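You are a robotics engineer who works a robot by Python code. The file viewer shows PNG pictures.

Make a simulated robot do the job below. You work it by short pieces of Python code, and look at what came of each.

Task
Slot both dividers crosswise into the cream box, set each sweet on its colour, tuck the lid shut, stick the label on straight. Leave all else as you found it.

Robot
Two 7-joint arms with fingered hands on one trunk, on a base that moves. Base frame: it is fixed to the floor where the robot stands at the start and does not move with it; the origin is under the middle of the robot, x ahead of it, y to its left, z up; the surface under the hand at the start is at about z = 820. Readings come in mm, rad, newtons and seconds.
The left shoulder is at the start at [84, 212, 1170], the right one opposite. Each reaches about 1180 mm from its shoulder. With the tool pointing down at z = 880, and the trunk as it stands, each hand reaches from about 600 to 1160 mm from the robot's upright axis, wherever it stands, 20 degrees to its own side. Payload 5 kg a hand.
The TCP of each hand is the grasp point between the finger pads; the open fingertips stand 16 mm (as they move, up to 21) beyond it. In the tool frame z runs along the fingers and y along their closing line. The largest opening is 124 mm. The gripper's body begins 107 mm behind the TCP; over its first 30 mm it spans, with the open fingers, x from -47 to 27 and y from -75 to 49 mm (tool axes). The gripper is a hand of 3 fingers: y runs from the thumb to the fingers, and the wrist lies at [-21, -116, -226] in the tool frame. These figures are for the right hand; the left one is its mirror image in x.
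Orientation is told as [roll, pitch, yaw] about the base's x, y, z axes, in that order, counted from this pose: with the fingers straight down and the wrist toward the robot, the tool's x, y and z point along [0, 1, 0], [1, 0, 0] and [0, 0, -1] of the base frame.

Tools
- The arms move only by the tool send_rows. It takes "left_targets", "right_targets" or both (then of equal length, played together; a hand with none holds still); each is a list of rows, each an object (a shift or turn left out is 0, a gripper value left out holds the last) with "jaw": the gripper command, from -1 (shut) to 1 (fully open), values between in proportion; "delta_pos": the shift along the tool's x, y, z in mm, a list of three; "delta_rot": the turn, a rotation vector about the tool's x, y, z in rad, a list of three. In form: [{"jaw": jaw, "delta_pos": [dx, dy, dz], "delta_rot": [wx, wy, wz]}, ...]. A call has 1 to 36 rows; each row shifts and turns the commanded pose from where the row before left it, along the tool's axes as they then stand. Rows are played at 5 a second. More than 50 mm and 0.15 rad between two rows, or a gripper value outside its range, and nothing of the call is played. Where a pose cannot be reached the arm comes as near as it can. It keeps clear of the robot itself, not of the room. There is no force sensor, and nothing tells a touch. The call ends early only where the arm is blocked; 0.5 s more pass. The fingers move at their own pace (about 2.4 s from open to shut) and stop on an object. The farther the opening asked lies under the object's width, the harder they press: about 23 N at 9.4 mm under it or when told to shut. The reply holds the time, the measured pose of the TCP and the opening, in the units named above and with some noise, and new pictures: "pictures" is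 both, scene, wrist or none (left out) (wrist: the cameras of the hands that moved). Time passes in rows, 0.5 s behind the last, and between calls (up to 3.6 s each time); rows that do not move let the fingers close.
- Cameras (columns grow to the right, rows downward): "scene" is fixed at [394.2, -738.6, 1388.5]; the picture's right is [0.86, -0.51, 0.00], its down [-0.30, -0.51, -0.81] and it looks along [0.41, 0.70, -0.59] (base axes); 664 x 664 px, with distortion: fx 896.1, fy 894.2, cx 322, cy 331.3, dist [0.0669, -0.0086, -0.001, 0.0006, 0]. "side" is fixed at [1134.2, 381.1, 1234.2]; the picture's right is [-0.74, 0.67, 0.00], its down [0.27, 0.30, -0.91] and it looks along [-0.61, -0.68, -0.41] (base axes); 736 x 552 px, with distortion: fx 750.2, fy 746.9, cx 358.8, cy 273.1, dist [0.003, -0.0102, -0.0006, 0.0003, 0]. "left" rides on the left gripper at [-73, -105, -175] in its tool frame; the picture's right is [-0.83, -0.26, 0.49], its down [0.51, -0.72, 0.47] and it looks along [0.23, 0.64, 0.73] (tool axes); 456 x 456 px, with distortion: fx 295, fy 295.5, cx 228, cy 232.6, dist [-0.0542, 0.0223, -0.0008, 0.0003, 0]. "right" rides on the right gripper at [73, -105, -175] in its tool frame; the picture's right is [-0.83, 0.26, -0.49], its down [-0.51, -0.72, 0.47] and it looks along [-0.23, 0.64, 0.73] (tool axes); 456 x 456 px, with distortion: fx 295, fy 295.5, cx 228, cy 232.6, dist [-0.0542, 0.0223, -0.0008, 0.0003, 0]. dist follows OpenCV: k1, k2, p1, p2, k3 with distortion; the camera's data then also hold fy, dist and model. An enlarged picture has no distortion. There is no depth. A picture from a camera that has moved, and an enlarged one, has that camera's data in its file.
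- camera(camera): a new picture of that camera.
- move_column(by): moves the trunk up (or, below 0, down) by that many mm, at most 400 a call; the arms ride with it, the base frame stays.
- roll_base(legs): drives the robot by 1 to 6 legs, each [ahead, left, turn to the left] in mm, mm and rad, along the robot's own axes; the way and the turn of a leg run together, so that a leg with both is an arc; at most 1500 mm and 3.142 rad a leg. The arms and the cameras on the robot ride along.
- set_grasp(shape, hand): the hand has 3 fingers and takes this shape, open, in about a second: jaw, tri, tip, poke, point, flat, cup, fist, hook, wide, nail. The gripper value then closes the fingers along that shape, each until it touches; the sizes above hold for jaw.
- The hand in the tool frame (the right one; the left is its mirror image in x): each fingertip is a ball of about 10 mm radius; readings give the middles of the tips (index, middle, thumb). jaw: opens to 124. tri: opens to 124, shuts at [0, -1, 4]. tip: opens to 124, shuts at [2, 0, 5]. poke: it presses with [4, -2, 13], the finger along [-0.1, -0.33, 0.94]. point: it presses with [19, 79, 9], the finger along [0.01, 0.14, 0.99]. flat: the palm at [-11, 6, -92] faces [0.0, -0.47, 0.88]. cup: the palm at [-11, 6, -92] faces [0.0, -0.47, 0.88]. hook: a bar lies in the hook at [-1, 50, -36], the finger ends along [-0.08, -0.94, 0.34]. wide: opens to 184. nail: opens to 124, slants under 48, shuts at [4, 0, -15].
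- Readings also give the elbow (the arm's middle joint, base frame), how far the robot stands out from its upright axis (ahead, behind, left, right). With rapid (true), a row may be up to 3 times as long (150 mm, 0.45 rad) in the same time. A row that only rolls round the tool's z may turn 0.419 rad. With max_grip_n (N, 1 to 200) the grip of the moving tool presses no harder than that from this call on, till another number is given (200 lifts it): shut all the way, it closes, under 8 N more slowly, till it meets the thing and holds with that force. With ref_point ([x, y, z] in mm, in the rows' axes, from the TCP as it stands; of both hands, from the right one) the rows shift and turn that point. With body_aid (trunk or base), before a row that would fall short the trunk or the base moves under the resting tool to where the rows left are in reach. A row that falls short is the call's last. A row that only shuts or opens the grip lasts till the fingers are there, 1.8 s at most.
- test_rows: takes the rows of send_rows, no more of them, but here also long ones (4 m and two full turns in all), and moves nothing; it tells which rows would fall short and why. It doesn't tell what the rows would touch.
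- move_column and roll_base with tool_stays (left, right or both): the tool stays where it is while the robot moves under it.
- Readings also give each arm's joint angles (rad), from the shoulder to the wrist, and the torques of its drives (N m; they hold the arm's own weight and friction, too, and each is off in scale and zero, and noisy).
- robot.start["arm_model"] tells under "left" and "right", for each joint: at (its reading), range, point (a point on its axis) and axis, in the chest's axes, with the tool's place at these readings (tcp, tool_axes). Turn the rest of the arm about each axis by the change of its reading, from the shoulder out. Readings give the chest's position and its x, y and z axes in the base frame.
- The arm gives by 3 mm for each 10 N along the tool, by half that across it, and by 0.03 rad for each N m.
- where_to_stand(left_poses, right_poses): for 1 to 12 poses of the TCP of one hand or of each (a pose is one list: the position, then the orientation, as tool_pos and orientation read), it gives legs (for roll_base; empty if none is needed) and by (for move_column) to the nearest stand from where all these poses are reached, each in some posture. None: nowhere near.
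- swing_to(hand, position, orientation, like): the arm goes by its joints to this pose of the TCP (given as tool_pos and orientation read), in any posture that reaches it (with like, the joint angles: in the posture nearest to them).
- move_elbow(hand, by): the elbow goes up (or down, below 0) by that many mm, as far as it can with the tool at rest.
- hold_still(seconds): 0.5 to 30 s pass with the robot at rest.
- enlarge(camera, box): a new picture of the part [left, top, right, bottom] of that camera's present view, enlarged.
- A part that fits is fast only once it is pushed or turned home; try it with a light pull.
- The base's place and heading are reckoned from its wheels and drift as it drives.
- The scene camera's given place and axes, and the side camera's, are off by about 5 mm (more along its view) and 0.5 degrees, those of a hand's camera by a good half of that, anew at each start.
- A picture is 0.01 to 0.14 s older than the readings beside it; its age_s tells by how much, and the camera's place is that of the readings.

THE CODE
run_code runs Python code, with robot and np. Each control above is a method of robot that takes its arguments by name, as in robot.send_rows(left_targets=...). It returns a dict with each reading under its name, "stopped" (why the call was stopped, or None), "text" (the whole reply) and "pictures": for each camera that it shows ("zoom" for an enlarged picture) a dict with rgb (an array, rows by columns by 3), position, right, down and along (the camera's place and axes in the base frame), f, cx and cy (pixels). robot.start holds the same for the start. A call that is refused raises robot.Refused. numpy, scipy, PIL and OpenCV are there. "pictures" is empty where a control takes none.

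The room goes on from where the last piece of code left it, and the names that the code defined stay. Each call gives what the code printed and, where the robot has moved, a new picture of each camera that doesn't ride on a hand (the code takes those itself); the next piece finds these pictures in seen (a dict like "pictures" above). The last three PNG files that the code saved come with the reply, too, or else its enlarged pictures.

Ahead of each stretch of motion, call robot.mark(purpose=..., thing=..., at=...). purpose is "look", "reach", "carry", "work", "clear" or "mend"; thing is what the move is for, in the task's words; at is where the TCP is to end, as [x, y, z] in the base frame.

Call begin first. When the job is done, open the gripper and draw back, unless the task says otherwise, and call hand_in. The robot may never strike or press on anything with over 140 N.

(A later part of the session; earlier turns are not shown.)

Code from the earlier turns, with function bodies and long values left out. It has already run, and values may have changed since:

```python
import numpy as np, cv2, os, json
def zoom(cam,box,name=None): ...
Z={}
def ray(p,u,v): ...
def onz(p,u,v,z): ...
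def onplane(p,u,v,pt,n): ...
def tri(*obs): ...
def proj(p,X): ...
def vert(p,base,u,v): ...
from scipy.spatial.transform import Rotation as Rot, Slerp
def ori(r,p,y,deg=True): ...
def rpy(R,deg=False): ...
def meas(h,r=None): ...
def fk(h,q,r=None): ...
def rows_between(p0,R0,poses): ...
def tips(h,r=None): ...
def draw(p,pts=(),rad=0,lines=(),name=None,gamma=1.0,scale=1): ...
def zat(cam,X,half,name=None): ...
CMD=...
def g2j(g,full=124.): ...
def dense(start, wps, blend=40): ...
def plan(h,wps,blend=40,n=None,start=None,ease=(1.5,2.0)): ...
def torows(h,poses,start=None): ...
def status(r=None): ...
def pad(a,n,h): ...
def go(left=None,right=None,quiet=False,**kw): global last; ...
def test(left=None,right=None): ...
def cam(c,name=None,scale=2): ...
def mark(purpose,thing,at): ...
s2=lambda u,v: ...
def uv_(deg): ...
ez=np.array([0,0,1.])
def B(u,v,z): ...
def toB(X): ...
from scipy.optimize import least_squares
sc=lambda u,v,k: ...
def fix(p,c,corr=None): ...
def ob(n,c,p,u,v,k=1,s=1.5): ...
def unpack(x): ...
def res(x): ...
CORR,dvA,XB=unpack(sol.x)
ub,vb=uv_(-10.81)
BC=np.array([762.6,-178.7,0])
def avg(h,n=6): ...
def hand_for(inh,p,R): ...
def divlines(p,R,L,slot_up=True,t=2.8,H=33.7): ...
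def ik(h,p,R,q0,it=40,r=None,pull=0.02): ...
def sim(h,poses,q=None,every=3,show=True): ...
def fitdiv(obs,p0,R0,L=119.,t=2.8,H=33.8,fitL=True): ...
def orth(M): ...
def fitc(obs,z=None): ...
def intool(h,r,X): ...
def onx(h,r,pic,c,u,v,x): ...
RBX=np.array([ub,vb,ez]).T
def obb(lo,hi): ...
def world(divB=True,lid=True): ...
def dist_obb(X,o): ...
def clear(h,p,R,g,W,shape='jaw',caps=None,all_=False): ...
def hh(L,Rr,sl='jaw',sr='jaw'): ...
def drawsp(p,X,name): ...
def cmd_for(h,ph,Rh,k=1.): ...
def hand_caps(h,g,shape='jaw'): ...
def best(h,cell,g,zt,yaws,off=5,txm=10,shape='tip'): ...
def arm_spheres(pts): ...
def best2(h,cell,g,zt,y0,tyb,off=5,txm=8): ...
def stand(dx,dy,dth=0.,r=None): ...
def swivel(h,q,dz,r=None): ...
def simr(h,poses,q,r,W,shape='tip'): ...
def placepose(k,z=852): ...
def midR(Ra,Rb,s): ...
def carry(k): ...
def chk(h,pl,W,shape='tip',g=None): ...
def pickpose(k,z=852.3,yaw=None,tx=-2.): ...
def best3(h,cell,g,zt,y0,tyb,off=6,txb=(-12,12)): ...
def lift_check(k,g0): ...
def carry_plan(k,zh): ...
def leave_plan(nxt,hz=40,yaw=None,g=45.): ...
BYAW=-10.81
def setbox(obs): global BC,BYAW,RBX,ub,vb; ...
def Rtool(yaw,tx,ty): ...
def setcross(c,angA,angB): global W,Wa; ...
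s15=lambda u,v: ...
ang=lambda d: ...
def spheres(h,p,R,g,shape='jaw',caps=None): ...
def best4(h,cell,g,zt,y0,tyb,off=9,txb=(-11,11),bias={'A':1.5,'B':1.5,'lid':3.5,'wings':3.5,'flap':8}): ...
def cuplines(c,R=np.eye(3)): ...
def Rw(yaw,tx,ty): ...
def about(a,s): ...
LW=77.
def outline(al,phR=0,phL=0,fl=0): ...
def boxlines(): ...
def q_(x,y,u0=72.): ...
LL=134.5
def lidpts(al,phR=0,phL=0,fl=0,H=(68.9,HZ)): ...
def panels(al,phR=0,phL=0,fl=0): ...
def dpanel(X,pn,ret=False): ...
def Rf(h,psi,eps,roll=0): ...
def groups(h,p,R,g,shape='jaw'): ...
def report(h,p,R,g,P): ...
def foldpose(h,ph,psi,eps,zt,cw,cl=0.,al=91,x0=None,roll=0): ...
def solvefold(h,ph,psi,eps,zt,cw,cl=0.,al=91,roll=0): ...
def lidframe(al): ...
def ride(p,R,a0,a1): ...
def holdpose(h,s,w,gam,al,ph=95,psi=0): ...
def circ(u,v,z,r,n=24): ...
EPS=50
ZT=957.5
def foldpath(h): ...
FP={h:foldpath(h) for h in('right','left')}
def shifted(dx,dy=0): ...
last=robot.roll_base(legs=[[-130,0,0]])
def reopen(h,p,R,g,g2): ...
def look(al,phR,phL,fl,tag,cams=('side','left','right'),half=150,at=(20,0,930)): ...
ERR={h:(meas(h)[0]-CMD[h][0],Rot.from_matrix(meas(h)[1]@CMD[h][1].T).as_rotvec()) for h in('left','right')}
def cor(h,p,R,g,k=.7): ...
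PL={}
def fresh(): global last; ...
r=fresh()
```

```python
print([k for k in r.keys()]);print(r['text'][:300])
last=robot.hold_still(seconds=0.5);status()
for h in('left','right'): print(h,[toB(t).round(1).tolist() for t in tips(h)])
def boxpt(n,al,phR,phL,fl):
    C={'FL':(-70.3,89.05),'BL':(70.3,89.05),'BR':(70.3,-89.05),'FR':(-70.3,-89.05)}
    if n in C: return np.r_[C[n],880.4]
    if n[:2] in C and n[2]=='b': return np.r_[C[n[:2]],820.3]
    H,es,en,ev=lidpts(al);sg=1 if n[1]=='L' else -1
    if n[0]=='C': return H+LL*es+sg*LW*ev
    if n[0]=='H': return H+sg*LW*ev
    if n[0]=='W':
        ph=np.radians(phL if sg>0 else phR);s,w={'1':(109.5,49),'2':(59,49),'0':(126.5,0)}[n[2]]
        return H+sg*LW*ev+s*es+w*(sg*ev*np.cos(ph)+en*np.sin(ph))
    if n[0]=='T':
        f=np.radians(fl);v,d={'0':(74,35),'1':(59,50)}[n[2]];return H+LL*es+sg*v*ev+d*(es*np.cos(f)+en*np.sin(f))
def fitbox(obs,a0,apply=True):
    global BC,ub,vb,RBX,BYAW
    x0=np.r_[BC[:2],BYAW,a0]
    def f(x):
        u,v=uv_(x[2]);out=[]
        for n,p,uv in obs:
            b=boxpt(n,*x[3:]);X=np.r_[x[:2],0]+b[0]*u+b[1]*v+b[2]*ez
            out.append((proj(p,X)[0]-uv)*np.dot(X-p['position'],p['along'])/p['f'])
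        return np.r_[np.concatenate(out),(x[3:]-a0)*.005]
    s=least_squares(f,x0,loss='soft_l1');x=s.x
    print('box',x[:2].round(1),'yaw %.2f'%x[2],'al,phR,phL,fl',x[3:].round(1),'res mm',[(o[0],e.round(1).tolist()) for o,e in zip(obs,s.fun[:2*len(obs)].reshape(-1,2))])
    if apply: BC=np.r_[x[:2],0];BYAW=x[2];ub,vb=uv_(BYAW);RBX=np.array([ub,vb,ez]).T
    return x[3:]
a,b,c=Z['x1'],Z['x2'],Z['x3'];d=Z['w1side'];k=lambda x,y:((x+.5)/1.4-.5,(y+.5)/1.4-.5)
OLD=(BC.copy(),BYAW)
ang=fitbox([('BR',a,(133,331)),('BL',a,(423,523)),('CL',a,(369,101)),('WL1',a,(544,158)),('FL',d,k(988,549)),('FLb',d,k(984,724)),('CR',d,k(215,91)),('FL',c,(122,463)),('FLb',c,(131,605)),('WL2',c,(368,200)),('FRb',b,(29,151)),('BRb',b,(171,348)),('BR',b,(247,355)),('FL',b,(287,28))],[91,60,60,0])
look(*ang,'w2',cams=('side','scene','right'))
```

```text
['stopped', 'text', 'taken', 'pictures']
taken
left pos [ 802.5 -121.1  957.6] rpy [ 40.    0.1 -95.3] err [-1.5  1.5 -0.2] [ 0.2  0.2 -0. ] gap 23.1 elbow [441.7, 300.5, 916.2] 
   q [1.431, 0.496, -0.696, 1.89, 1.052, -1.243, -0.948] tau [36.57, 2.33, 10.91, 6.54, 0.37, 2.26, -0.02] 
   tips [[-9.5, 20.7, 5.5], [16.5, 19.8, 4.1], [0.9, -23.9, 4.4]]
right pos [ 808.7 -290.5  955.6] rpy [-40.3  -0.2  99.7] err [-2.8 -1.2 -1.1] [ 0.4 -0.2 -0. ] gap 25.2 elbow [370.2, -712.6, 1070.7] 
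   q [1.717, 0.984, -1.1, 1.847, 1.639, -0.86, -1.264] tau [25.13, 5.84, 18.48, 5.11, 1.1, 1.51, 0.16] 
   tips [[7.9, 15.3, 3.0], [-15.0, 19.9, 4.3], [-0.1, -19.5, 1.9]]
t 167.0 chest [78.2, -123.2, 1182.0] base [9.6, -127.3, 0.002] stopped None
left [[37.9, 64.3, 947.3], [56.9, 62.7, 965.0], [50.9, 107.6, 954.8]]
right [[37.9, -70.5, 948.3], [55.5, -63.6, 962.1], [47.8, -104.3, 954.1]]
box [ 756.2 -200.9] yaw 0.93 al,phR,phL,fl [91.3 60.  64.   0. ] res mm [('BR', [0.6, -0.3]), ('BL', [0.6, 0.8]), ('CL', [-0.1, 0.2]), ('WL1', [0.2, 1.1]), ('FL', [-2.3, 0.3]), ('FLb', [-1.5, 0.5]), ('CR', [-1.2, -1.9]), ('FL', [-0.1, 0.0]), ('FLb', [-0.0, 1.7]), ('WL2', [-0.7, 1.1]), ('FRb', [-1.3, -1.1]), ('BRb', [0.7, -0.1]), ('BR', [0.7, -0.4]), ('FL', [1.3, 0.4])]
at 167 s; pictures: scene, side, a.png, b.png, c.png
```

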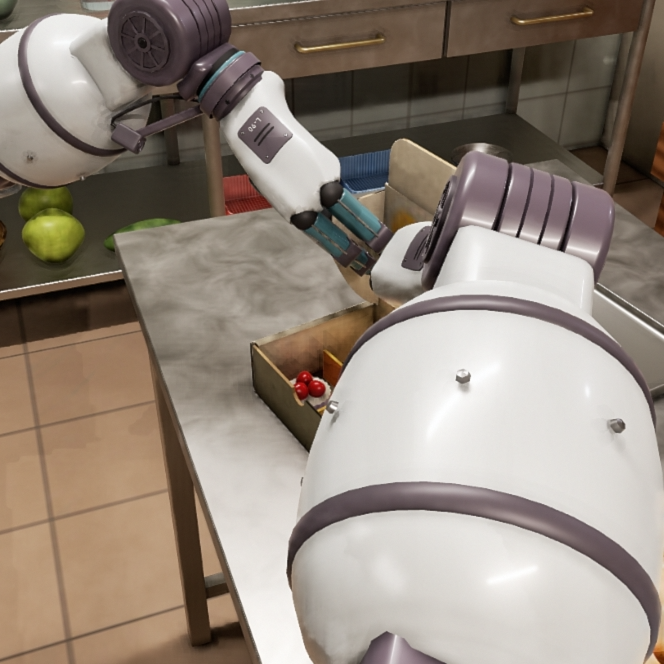

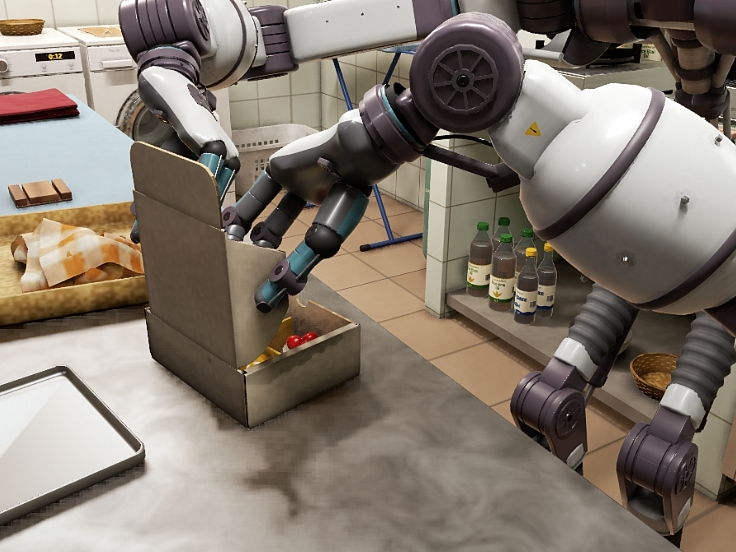

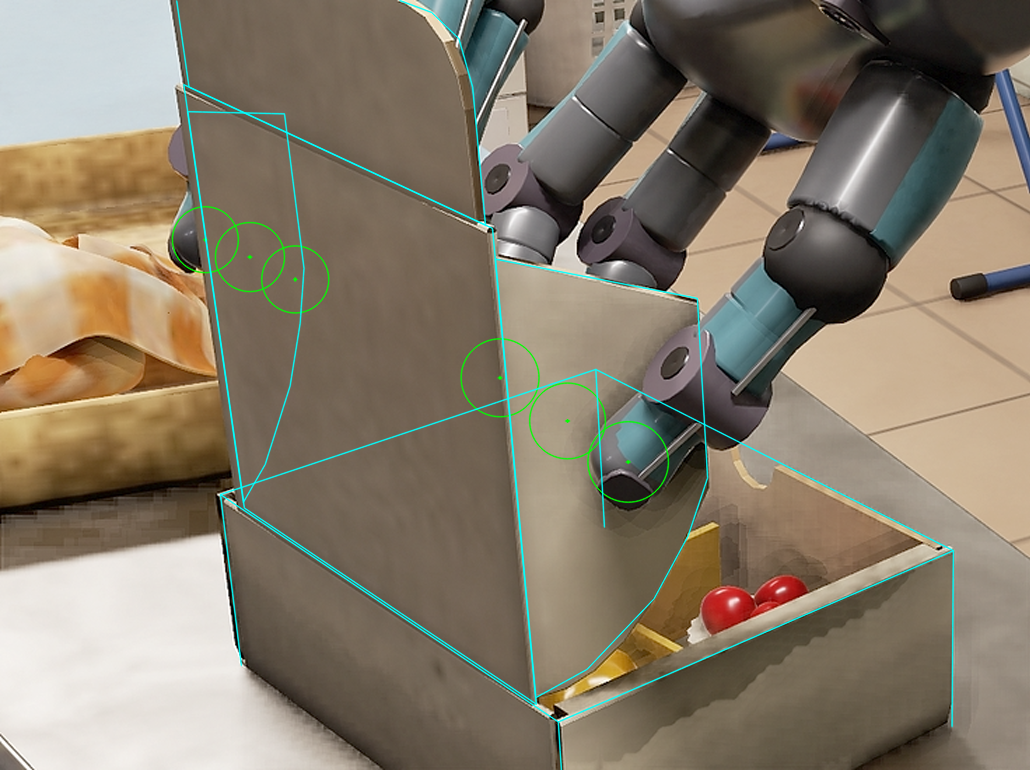

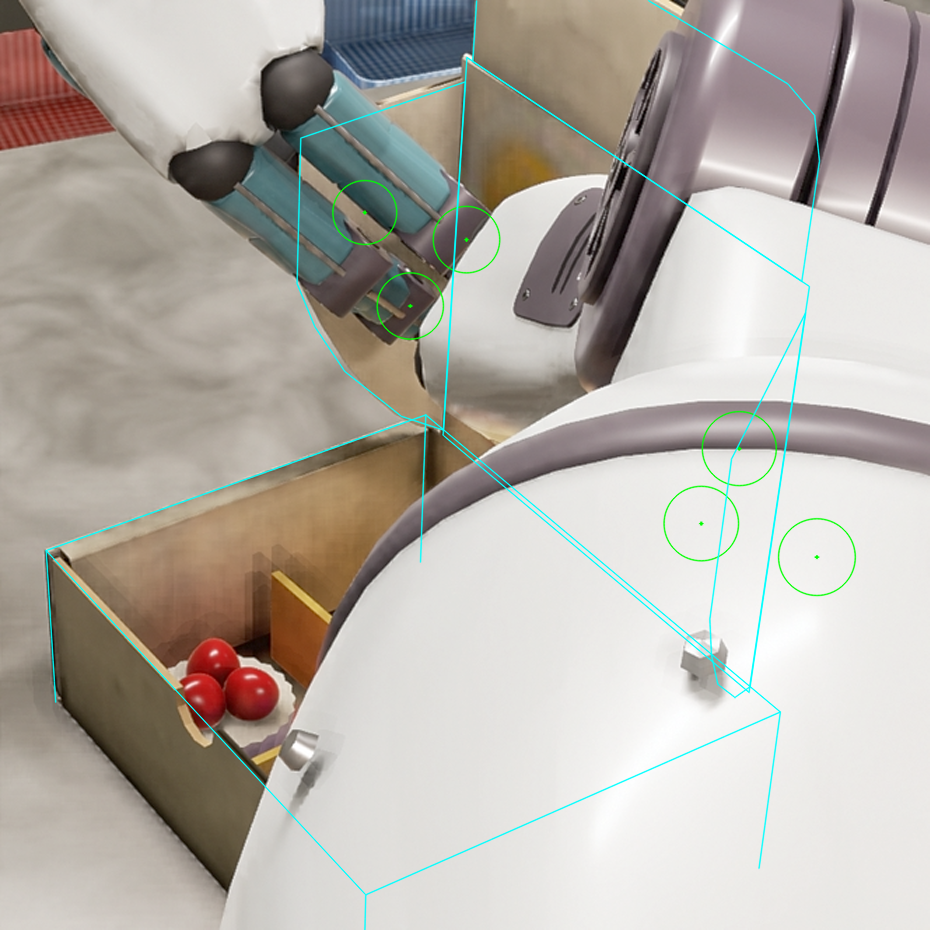

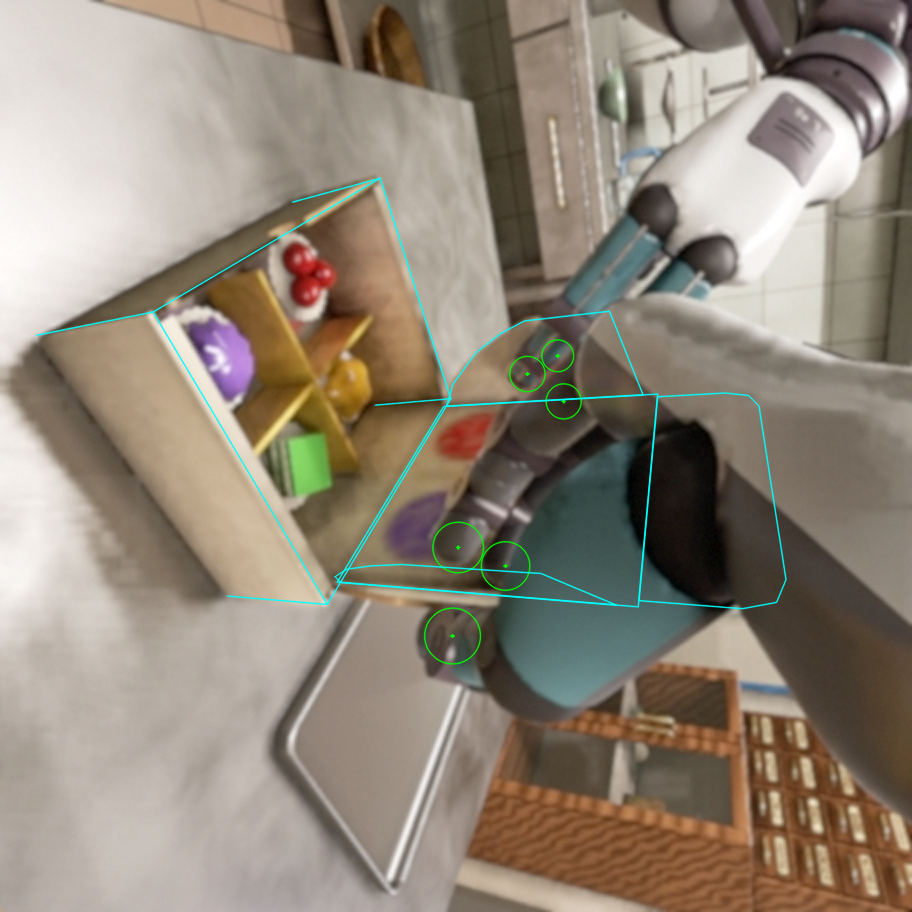

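```python
ERR={h:(meas(h)[0]-CMD[h][0],Rot.from_matrix(meas(h)[1]@CMD[h][1].T).as_rotvec()) for h in('left','right')}
PL={};HOLD={}
for h in('left','right'):
    ks=[solvefold(h,ph,psi,EPS,ZT,61,cl) for ph,psi,cl in[(56,7.5,1),(69,4,2),(82,1,3),(94,-2,3.5)]]
    ks=[cor(h,*x,k=.9) for x in ks];off=CMD[h][0]-ks[0][0];out=[]
    gs=[24.5,20.5,20.5,16,16,11.5,11.5,7]
    for i,s in enumerate(np.linspace(0,3,9)[1:]):
        j=min(int(s),2);t=s-j
        out.append((ks[j][0]*(1-t)+ks[j+1][0]*t+off*max(0,1-s/2.2),midR(ks[j][1],ks[j+1][1],t),gs[i]))
    out+=[(out[-1][0],out[-1][1],0.)]*2
    PL[h]=out;print(h,'off',(RBX.T@off).round(1),[toB(x[0])[:2].round(1).tolist() for x in out])
mark('work','lid',PL['right'][-1][0])
go(left=PL['left'],right=PL['right'],max_grip_n=14)
for h in('left','right'): print(h,[toB(t).round(1).tolist() for t in tips(h)])
look(91,94,94,0,'w3',cams=('side','left','right'))
```

```text
left off [ 2.  -4.7  0.1] [[47.8, 77.1], [46.5, 76.6], [45.3, 76.1], [44.1, 75.6], [43.0, 75.1], [42.2, 74.6], [41.7, 73.3], [41.3, 72.0], [41.3, 72.0], [41.3, 72.0]]
right off [ 5.6 -6.6 -1.8] [[51.9, -86.8], [50.0, -84.4], [48.2, -82.0], [46.5, -79.6], [44.8, -77.2], [43.4, -74.9], [42.9, -73.7], [42.5, -72.4], [42.5, -72.4], [42.5, -72.4]]
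left pos [ 795.3 -125.9  957.7] rpy [ 40.1   0.  -87.1] err [-1.   2.3 -0. ] [ 0.2  0.1 -0. ] gap 6.3 elbow [439.8, 287.5, 908.7] 
   q [1.417, 0.475, -0.712, 1.946, 0.885, -1.274, -0.763] tau [35.63, 0.35, 10.61, 5.9, 0.31, 2.36, -0.02] 
   tips [[-7.8, 8.3, 4.4], [15.2, 8.4, 2.7], [1.0, -10.4, 2.4]]
right pos [ 796.  -273.1  959.1] rpy [-39.9  -0.2  88.8] err [-3.8 -0.5  0.6] [ 0.6 -0.1 -0.2] gap 6.4 elbow [371.4, -715.1, 1071.9] 
   q [1.733, 0.977, -1.131, 1.957, 1.33, -0.841, -0.846] tau [24.63, 4.29, 18.54, 5.07, 0.55, 2.16, 0.03] 
   tips [[9.8, 5.8, 2.7], [-14.9, 8.6, 3.0], [2.3, -11.1, 1.2]]
t 170.1 chest [78.3, -123.2, 1182.0] base [9.6, -127.3, 0.002] stopped None
left [[37.5, 66.0, 949.3], [54.0, 66.5, 965.4], [42.3, 84.9, 956.5]]
right [[33.1, -66.8, 950.8], [52.3, -64.7, 966.4], [37.2, -83.8, 956.7]]
at 170 s; pictures: scene, side, a.png, b.png, c.png
```

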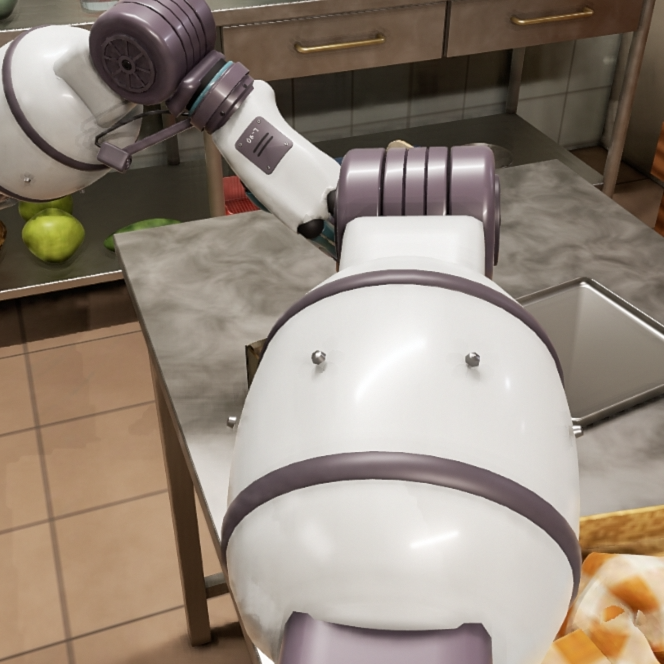

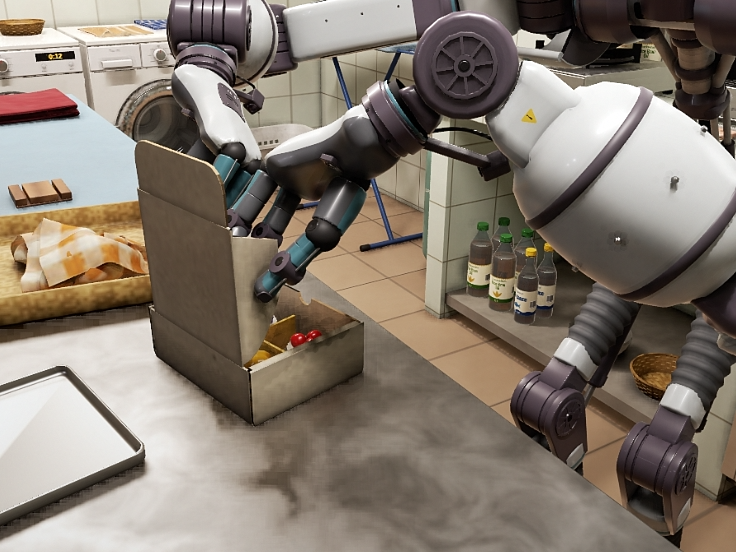

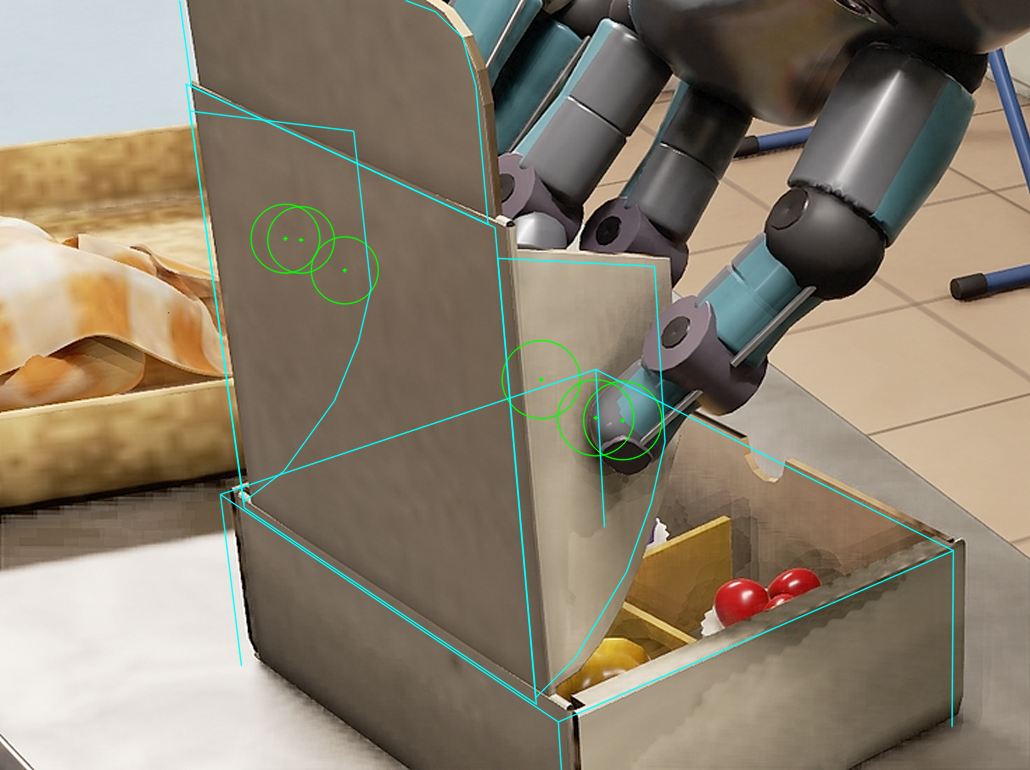

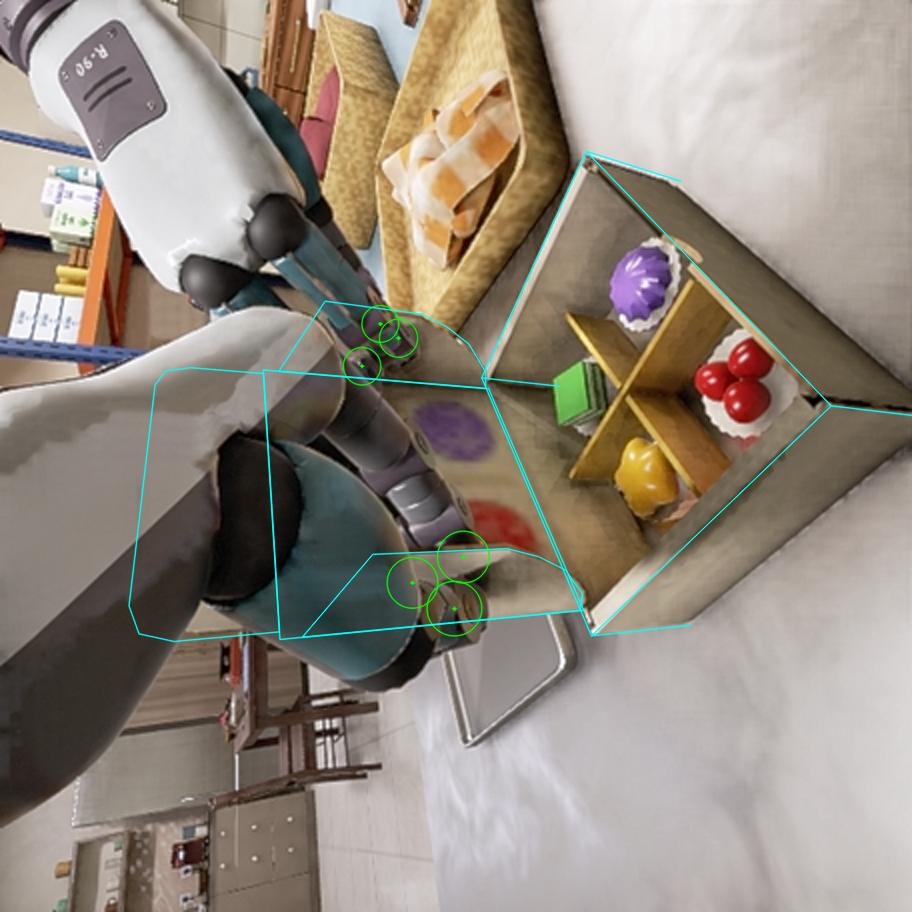

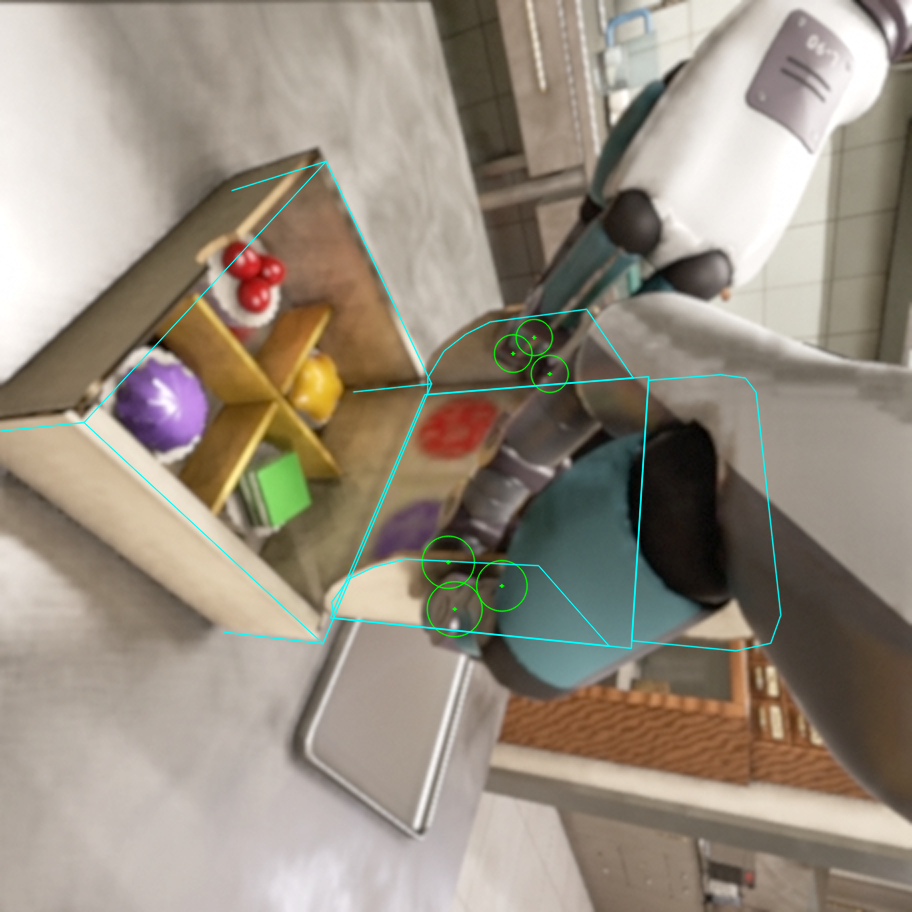

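```python
Z['y1']=fix(zat('side',B(10,0,915),135),'side');Z['y2']=fix(zoom('right',[130,230,260,360]),'right');Z['y3']=zoom('left',[195,230,325,360])
for n,k_ in zip('abc',('y1','y2','y3')):
    draw(Z[k_],name=n+'.png',gamma=.7,scale=1.5 if n=='a' else 2)
```

```text
at 170 s; pictures: a.png, b.png, c.png
```

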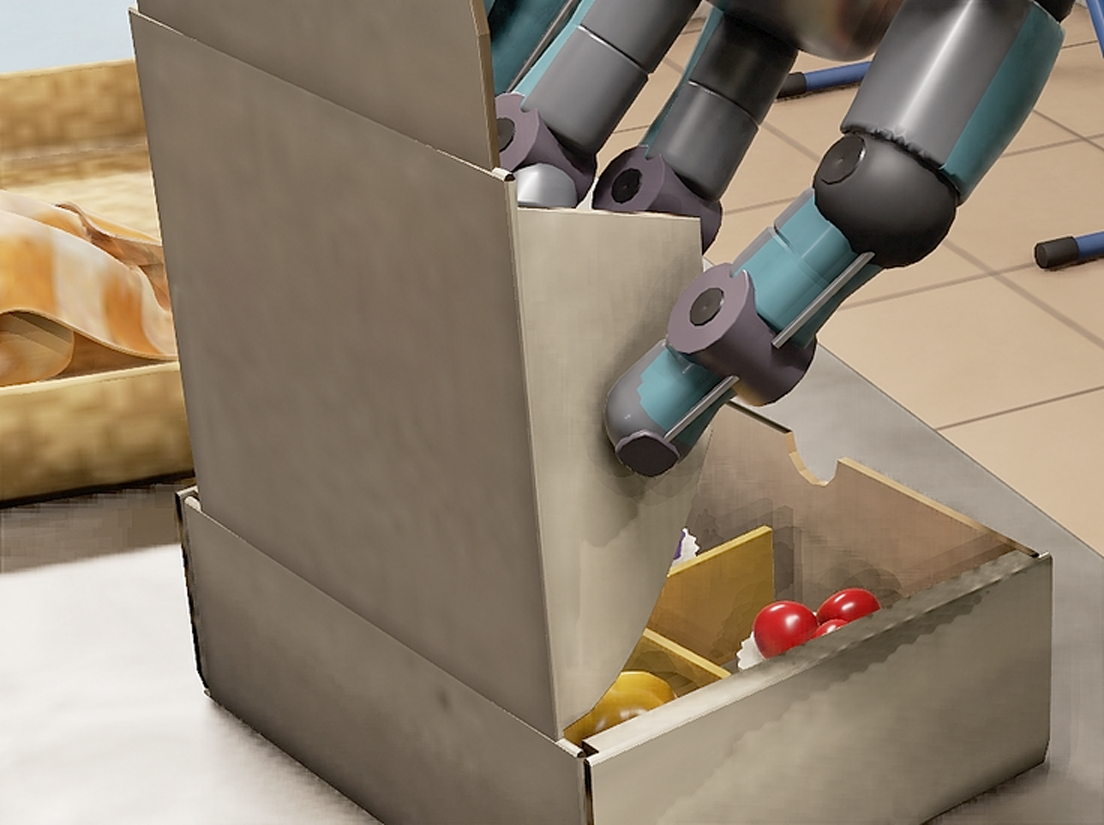

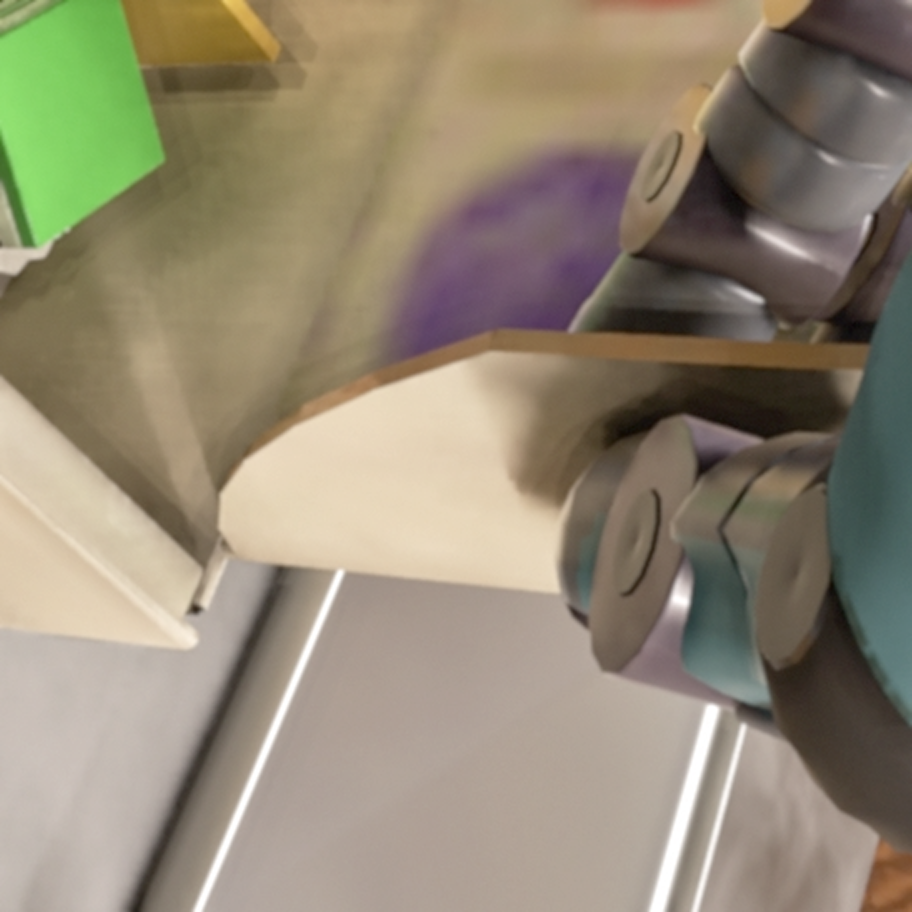

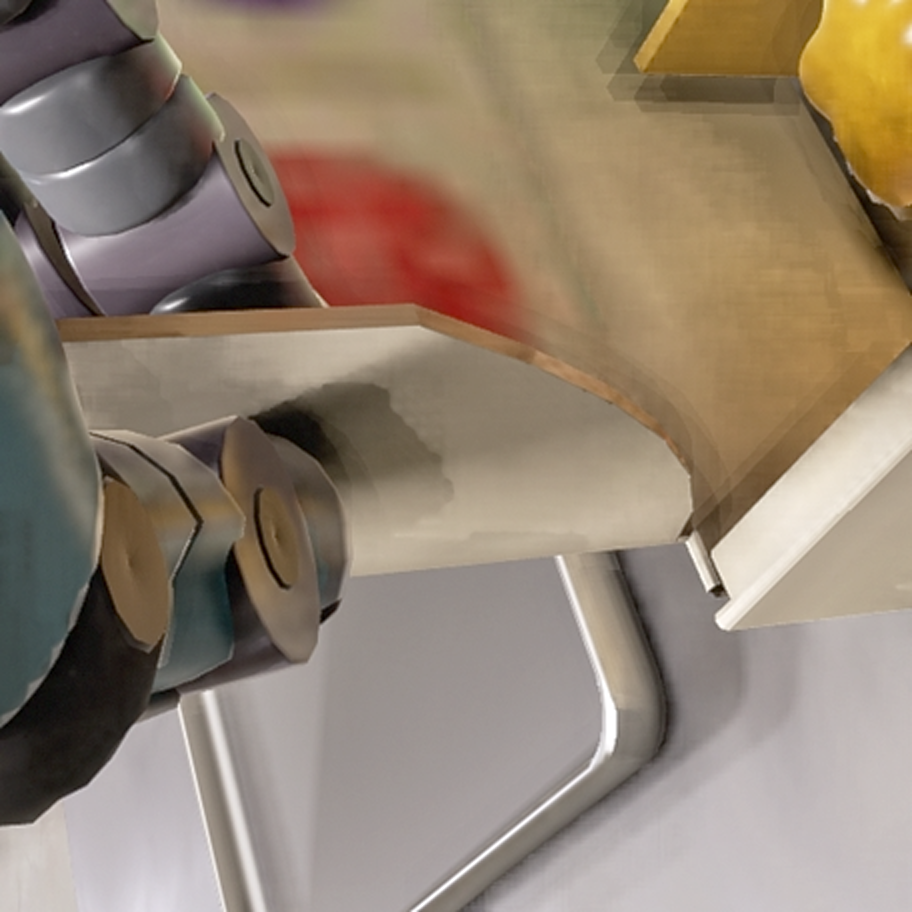

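```python
def kk(s): return lambda x,y:((x+.5)/s-.5,(y+.5)/s-.5)
k15,k2,k14=kk(1.5),kk(2),kk(1.4)
a,b,c=Z['y1'],Z['y2'],Z['y3'];e=Z['w3right'];l=Z['w3left']
obs=[('BR',a,k15(177,493)),('BRb',a,k15(204,692)),('BL',a,k15(587,759)),('CL',a,k15(509,177)),('CR',a,k15(134,10)),('WL1',a,k15(698,217)),('FL',a,k15(1052,555)),('FLb',a,k15(1046,762)),
 ('WR2',b,k2(493,340)),('HR',b,k2(226,541)),('BR',b,k2(191,645)),('FL',e,k2(319,149)),('FR',e,k2(67,412))]
ang=fitbox(obs,[91,94,94,0])
# left camera: small mount correction from box corners in two pictures
def Bold(u,v,z,c=OLD): uu,vv=uv_(c[1]);return c[0]+u*uu+v*vv+z*ez
l0=Z['w0left']
LO=[(l,k2(586,156),B(*boxpt('FR',*ang))),(l,k2(485,379),B(*boxpt('BR',*ang))),(l,k2(832,404),B(*boxpt('FL',*ang))),(c,k2(722,628),B(*boxpt('BL',*ang))),(c,k2(690,532),B(*boxpt('HL',*ang))),(l,k2(689,624),B(*boxpt('BLb',*ang))),
    (l0,k2(477,259),Bold(-70.3,-89,880.4)),(l0,k2(661,266),Bold(-70.3,89,880.4)),(l0,k2(756,292),Bold(-70.3,89,820.3)),(l0,k2(578,577),Bold(70.3,89,880.4)),(l0,k2(676,570),Bold(70.3,89,820.3))]
def f(x): return np.r_[np.concatenate([(proj(fix(p,'left',{'left':x}),X)[0]-uv)*np.dot(X-p['position'],p['along'])/p['f'] for p,uv,X in LO]),x[:3]/3,x[3:]/.006]
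s=least_squares(f,np.zeros(6),loss='soft_l1');print(s.x.round(4).tolist(),s.fun[:-6].round(1).tolist());CORR['left']=s.x
cf=fix(c,'left')
ang=fitbox(obs+[('WL2',cf,k2(418,315)),('HL',cf,k2(690,532)),('BL',cf,k2(722,628))],[91,94,94,0])
draw(b,lines=outline(*ang)+boxlines(),name='a.png',gamma=.7,scale=2);draw(cf,lines=outline(*ang)+boxlines(),name='b.png',gamma=.7,scale=2);draw(a,lines=outline(*ang)+boxlines(),name='c.png',gamma=.7,scale=1.4)
for h in('left','right'): print(h,toB(meas(h)[0]).round(1),[toB(t).round(1).tolist() for t in tips(h)])
```

```text
box [ 750.8 -201.9] yaw 1.44 al,phR,phL,fl [91.7 94.3 93.7  0. ] res mm [('BR', [0.5, 0.3]), ('BRb', [-0.2, 1.3]), ('BL', [0.5, 0.4]), ('CL', [-0.1, -0.1]), ('CR', [-0.1, -0.6]), ('WL1', [-0.2, 0.5]), ('FL', [-0.0, 0.5]), ('FLb', [1.0, 0.8]), ('WR2', [-0.2, -0.1]), ('HR', [-1.2, 1.4]), ('BR', [-0.2, 0.1]), ('FL', [-0.4, -0.2]), ('FR', [0.1, 0.6])]
[0.0698, -3.068, -5.7834, 0.0013, 0.0003, -0.002] [0.3, -1.0, -1.2, -0.3, -0.4, -1.0, 0.0, -0.6, 0.5, -0.0, 1.7, -0.8, -0.0, 0.3, -0.7, 0.7, 2.6, 0.2, 0.0, 0.6, -1.1, 1.7]
box [ 750.9 -201.8] yaw 1.42 al,phR,phL,fl [91.7 94.3 93.6  0. ] res mm [('BR', [0.5, 0.3]), ('BRb', [-0.2, 1.3]), ('BL', [0.4, 0.5]), ('CL', [-0.2, -0.1]), ('CR', [-0.1, -0.5]), ('WL1', [-0.2, 0.6]), ('FL', [-0.0, 0.6]), ('FLb', [1.0, 0.9]), ('WR2', [-0.2, -0.1]), ('HR', [-1.1, 1.3]), ('BR', [-0.2, 0.0]), ('FL', [-0.3, -0.1]), ('FR', [0.2, 0.5]), ('WL2', [0.1, -0.1]), ('HL', [0.4, 0.1]), ('BL', [-0.0, -0.5])]
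left [ 46.3  74.7 957.7] [[43.4, 66.4, 949.3], [59.9, 66.7, 965.4], [48.3, 85.2, 956.5]]
right [ 43.4 -72.4 959.1] [[37.9, -66.3, 950.8], [57.1, -64.5, 966.4], [41.9, -83.5, 956.7]]
at 170 s; pictures: a.png, b.png, c.png
```

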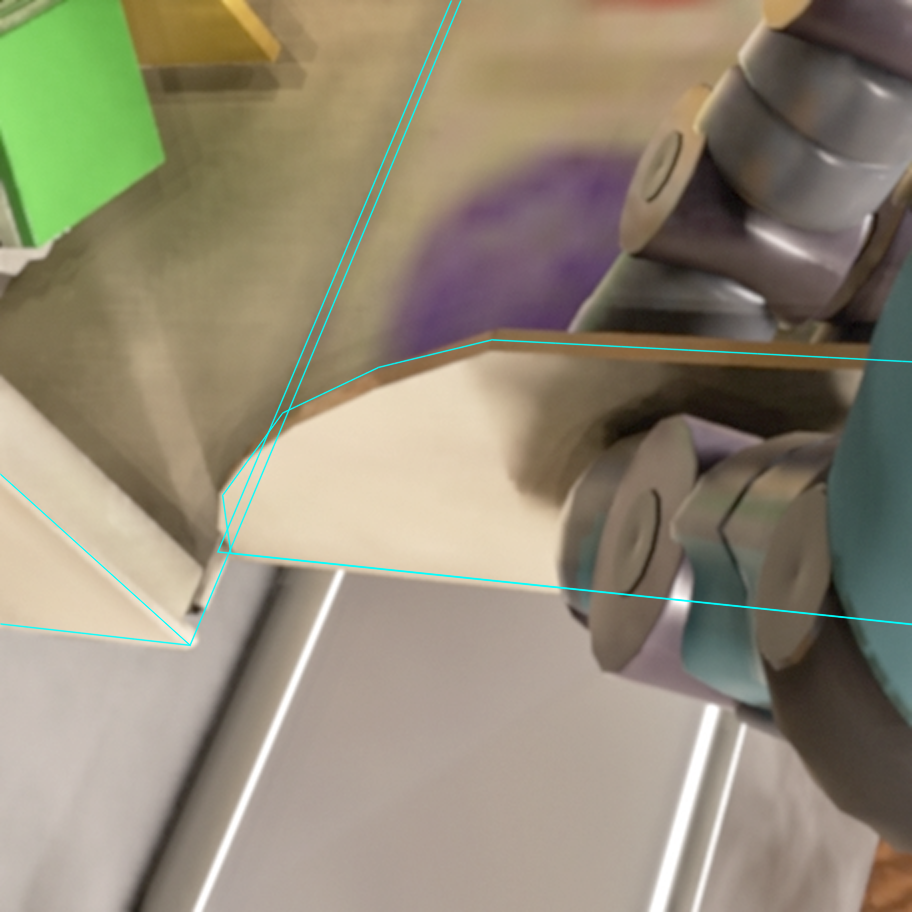

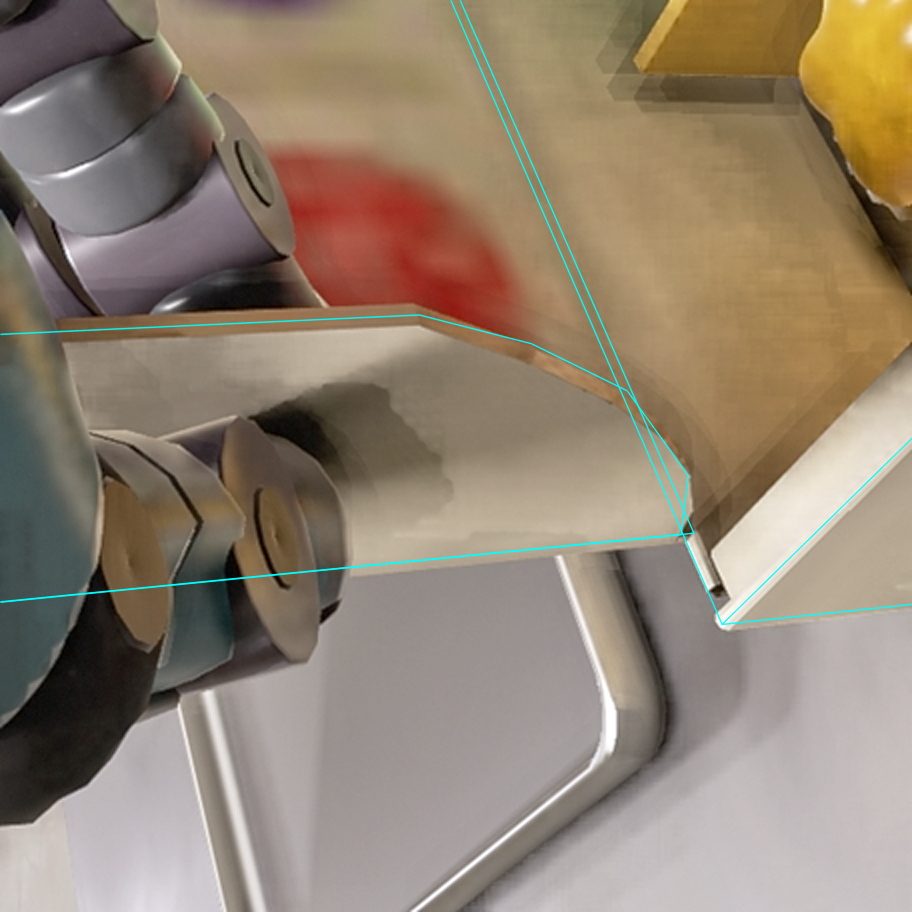

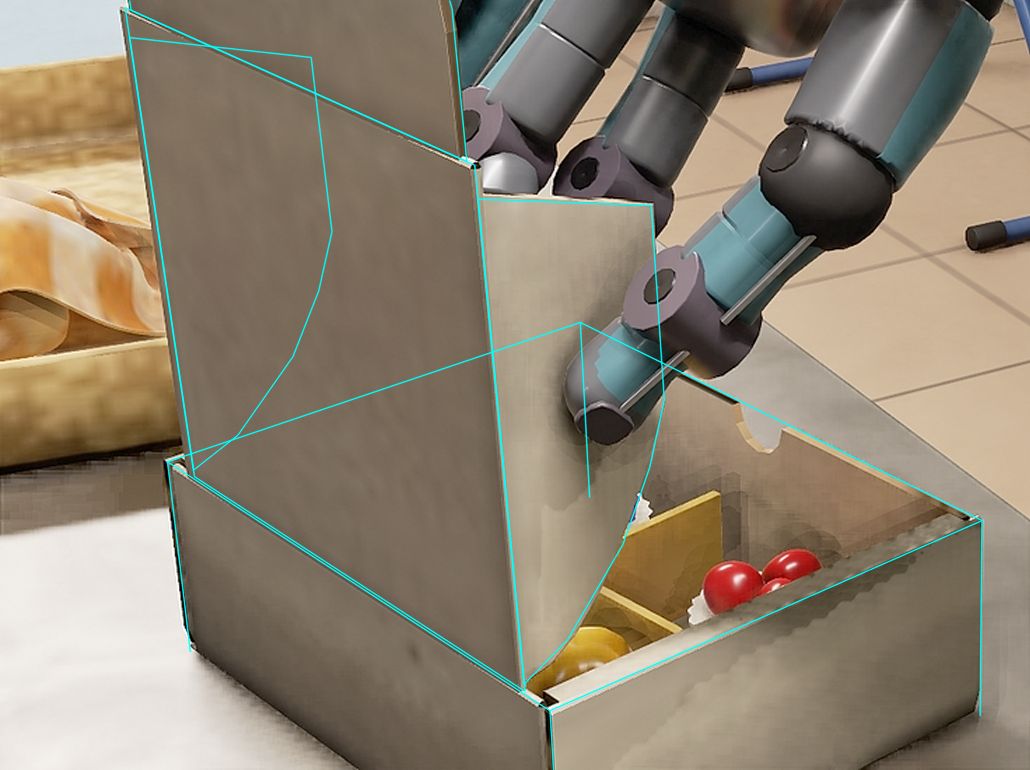

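```python
A0=91.7
Wb={k:v for k,v in world(lid=False).items() if k in('front','back','lwall','rwall','table')}
H0={h:(CMD[h][0].copy(),CMD[h][1].copy()) for h in('left','right')}
M0={h:meas(h) for h in H0}
def cmd_ride(h,a):
    pm,Rm=ride(*M0[h],A0,a)           # where the hand itself has to be
    ep=M0[h][0]-H0[h][0];eR=M0[h][1]@H0[h][1].T
    return pm-ep,eR.T@Rm,0.
for a in(68,50,47,44):
    for h in H0:
        p,R=ride(*M0[h],A0,a);X,nm=spheres(h,p,R,3,'jaw')
        fm=next(f for f in range(0,150) if dpanel(X,panels(a,94,94,f)['flap']).min()<1.5)
        print(a,h,toB(p).round(1),clear(h,p,R,3,Wb,'jaw',all_=True)[:3],'flap max',fm)
AS=[90,86.5,82.5,78,73.5,70,68]
PL={h:[cmd_ride(h,a) for a in AS] for h in H0}
mark('work','lid',PL['right'][-1][0])
go(left=PL['left'],right=PL['right'],max_grip_n=20)
def look(al,phR,phL,fl,tag,cams=('side','left','right'),half=150,at=(20,0,930),lines=True):
    L=outline(al,phR,phL,fl)+boxlines();T=list(tips('right'))+list(tips('left'))
    for c,nm in zip(cams,'abc'):
        if c in('side','scene'): p=fix(zat(c,B(*at),half),c);s=1.4
        else: p=fix(zoom(c,[0,0,456,456]),c);s=2
        Z[tag+c]=p;draw(p,lines=L if lines else (),pts=T if lines else (),rad=10,name=nm+'.png',gamma=.75,scale=s)
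look(68,94,94,0,'v1',at=(0,0,920))
```

```text
68 left [ 16.9  74.7 942. ] [(44.0, 'lwall', 'itip'), (62.1, 'back', 'itip'), (69.5, 'front', 'iprox')] flap max 66
68 right [ 13.6 -72.4 942.1] [(45.0, 'rwall', 'itip'), (64.4, 'back', 'itip'), (68.8, 'front', 'iprox')] flap max 67
50 left [  0.2  74.7 922.9] [(26.8, 'lwall', 'itip'), (28.5, 'front', 'iprox'), (31.0, 'table', 'cam')] flap max 66
50 right [ -2.9 -72.4 922. ] [(27.2, 'rwall', 'itip'), (27.8, 'front', 'iprox'), (29.4, 'table', 'cam')] flap max 67
47 left [ -2.   74.7 919.3] [(16.8, 'table', 'cam'), (21.4, 'front', 'iprox'), (23.7, 'lwall', 'itip')] flap max 66
47 right [ -5.  -72.4 918.2] [(15.0, 'table', 'cam'), (20.7, 'front', 'iprox'), (24.1, 'rwall', 'itip')] flap max 67
44 left [ -3.9  74.7 915.5] [(2.6, 'table', 'cam'), (14.3, 'front', 'iprox'), (20.6, 'lwall', 'itip')] flap max 66
44 right [ -6.9 -72.4 914.3] [(0.6, 'table', 'cam'), (13.5, 'front', 'iprox'), (20.1, 'rwall', 'tip')] flap max 67
left pos [ 764.9 -125.9  941.5] rpy [ 63.6  -0.9 -87.1] err [-2.   3.1 -0.6] [-0.1  0.3  0.1] gap 4.4 elbow [370.4, 317.5, 846.9] 
   q [1.206, 0.545, -0.747, 2.159, 0.464, -0.998, -0.798] tau [28.46, 3.23, 9.07, 9.3, 0.07, 2.57, -0.04] 
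   tips [[-9.0, 8.3, 3.2], [15.9, 8.4, 3.9], [-0.8, -10.3, 2.3]]
right pos [ 767.1 -275.3  941.9] rpy [-63.6  -1.1  89.1] err [-3.  -1.9  0.3] [ 0.5 -0.1 -0.2] gap 4.0 elbow [308.2, -743.4, 1029.4] 
   q [1.473, 1.086, -1.066, 2.173, 0.684, -0.538, -0.623] tau [18.59, 9.24, 16.06, 8.7, 0.04, 1.97, 0.21] 
   tips [[8.9, 7.1, 4.4], [-16.0, 8.1, 3.1], [1.6, -10.4, 3.3]]
t 171.9 chest [76.3, -122.9, 1180.2] base [9.6, -127.3, 0.002] stopped None
at 172 s; pictures: scene, side, a.png, b.png, c.png
```

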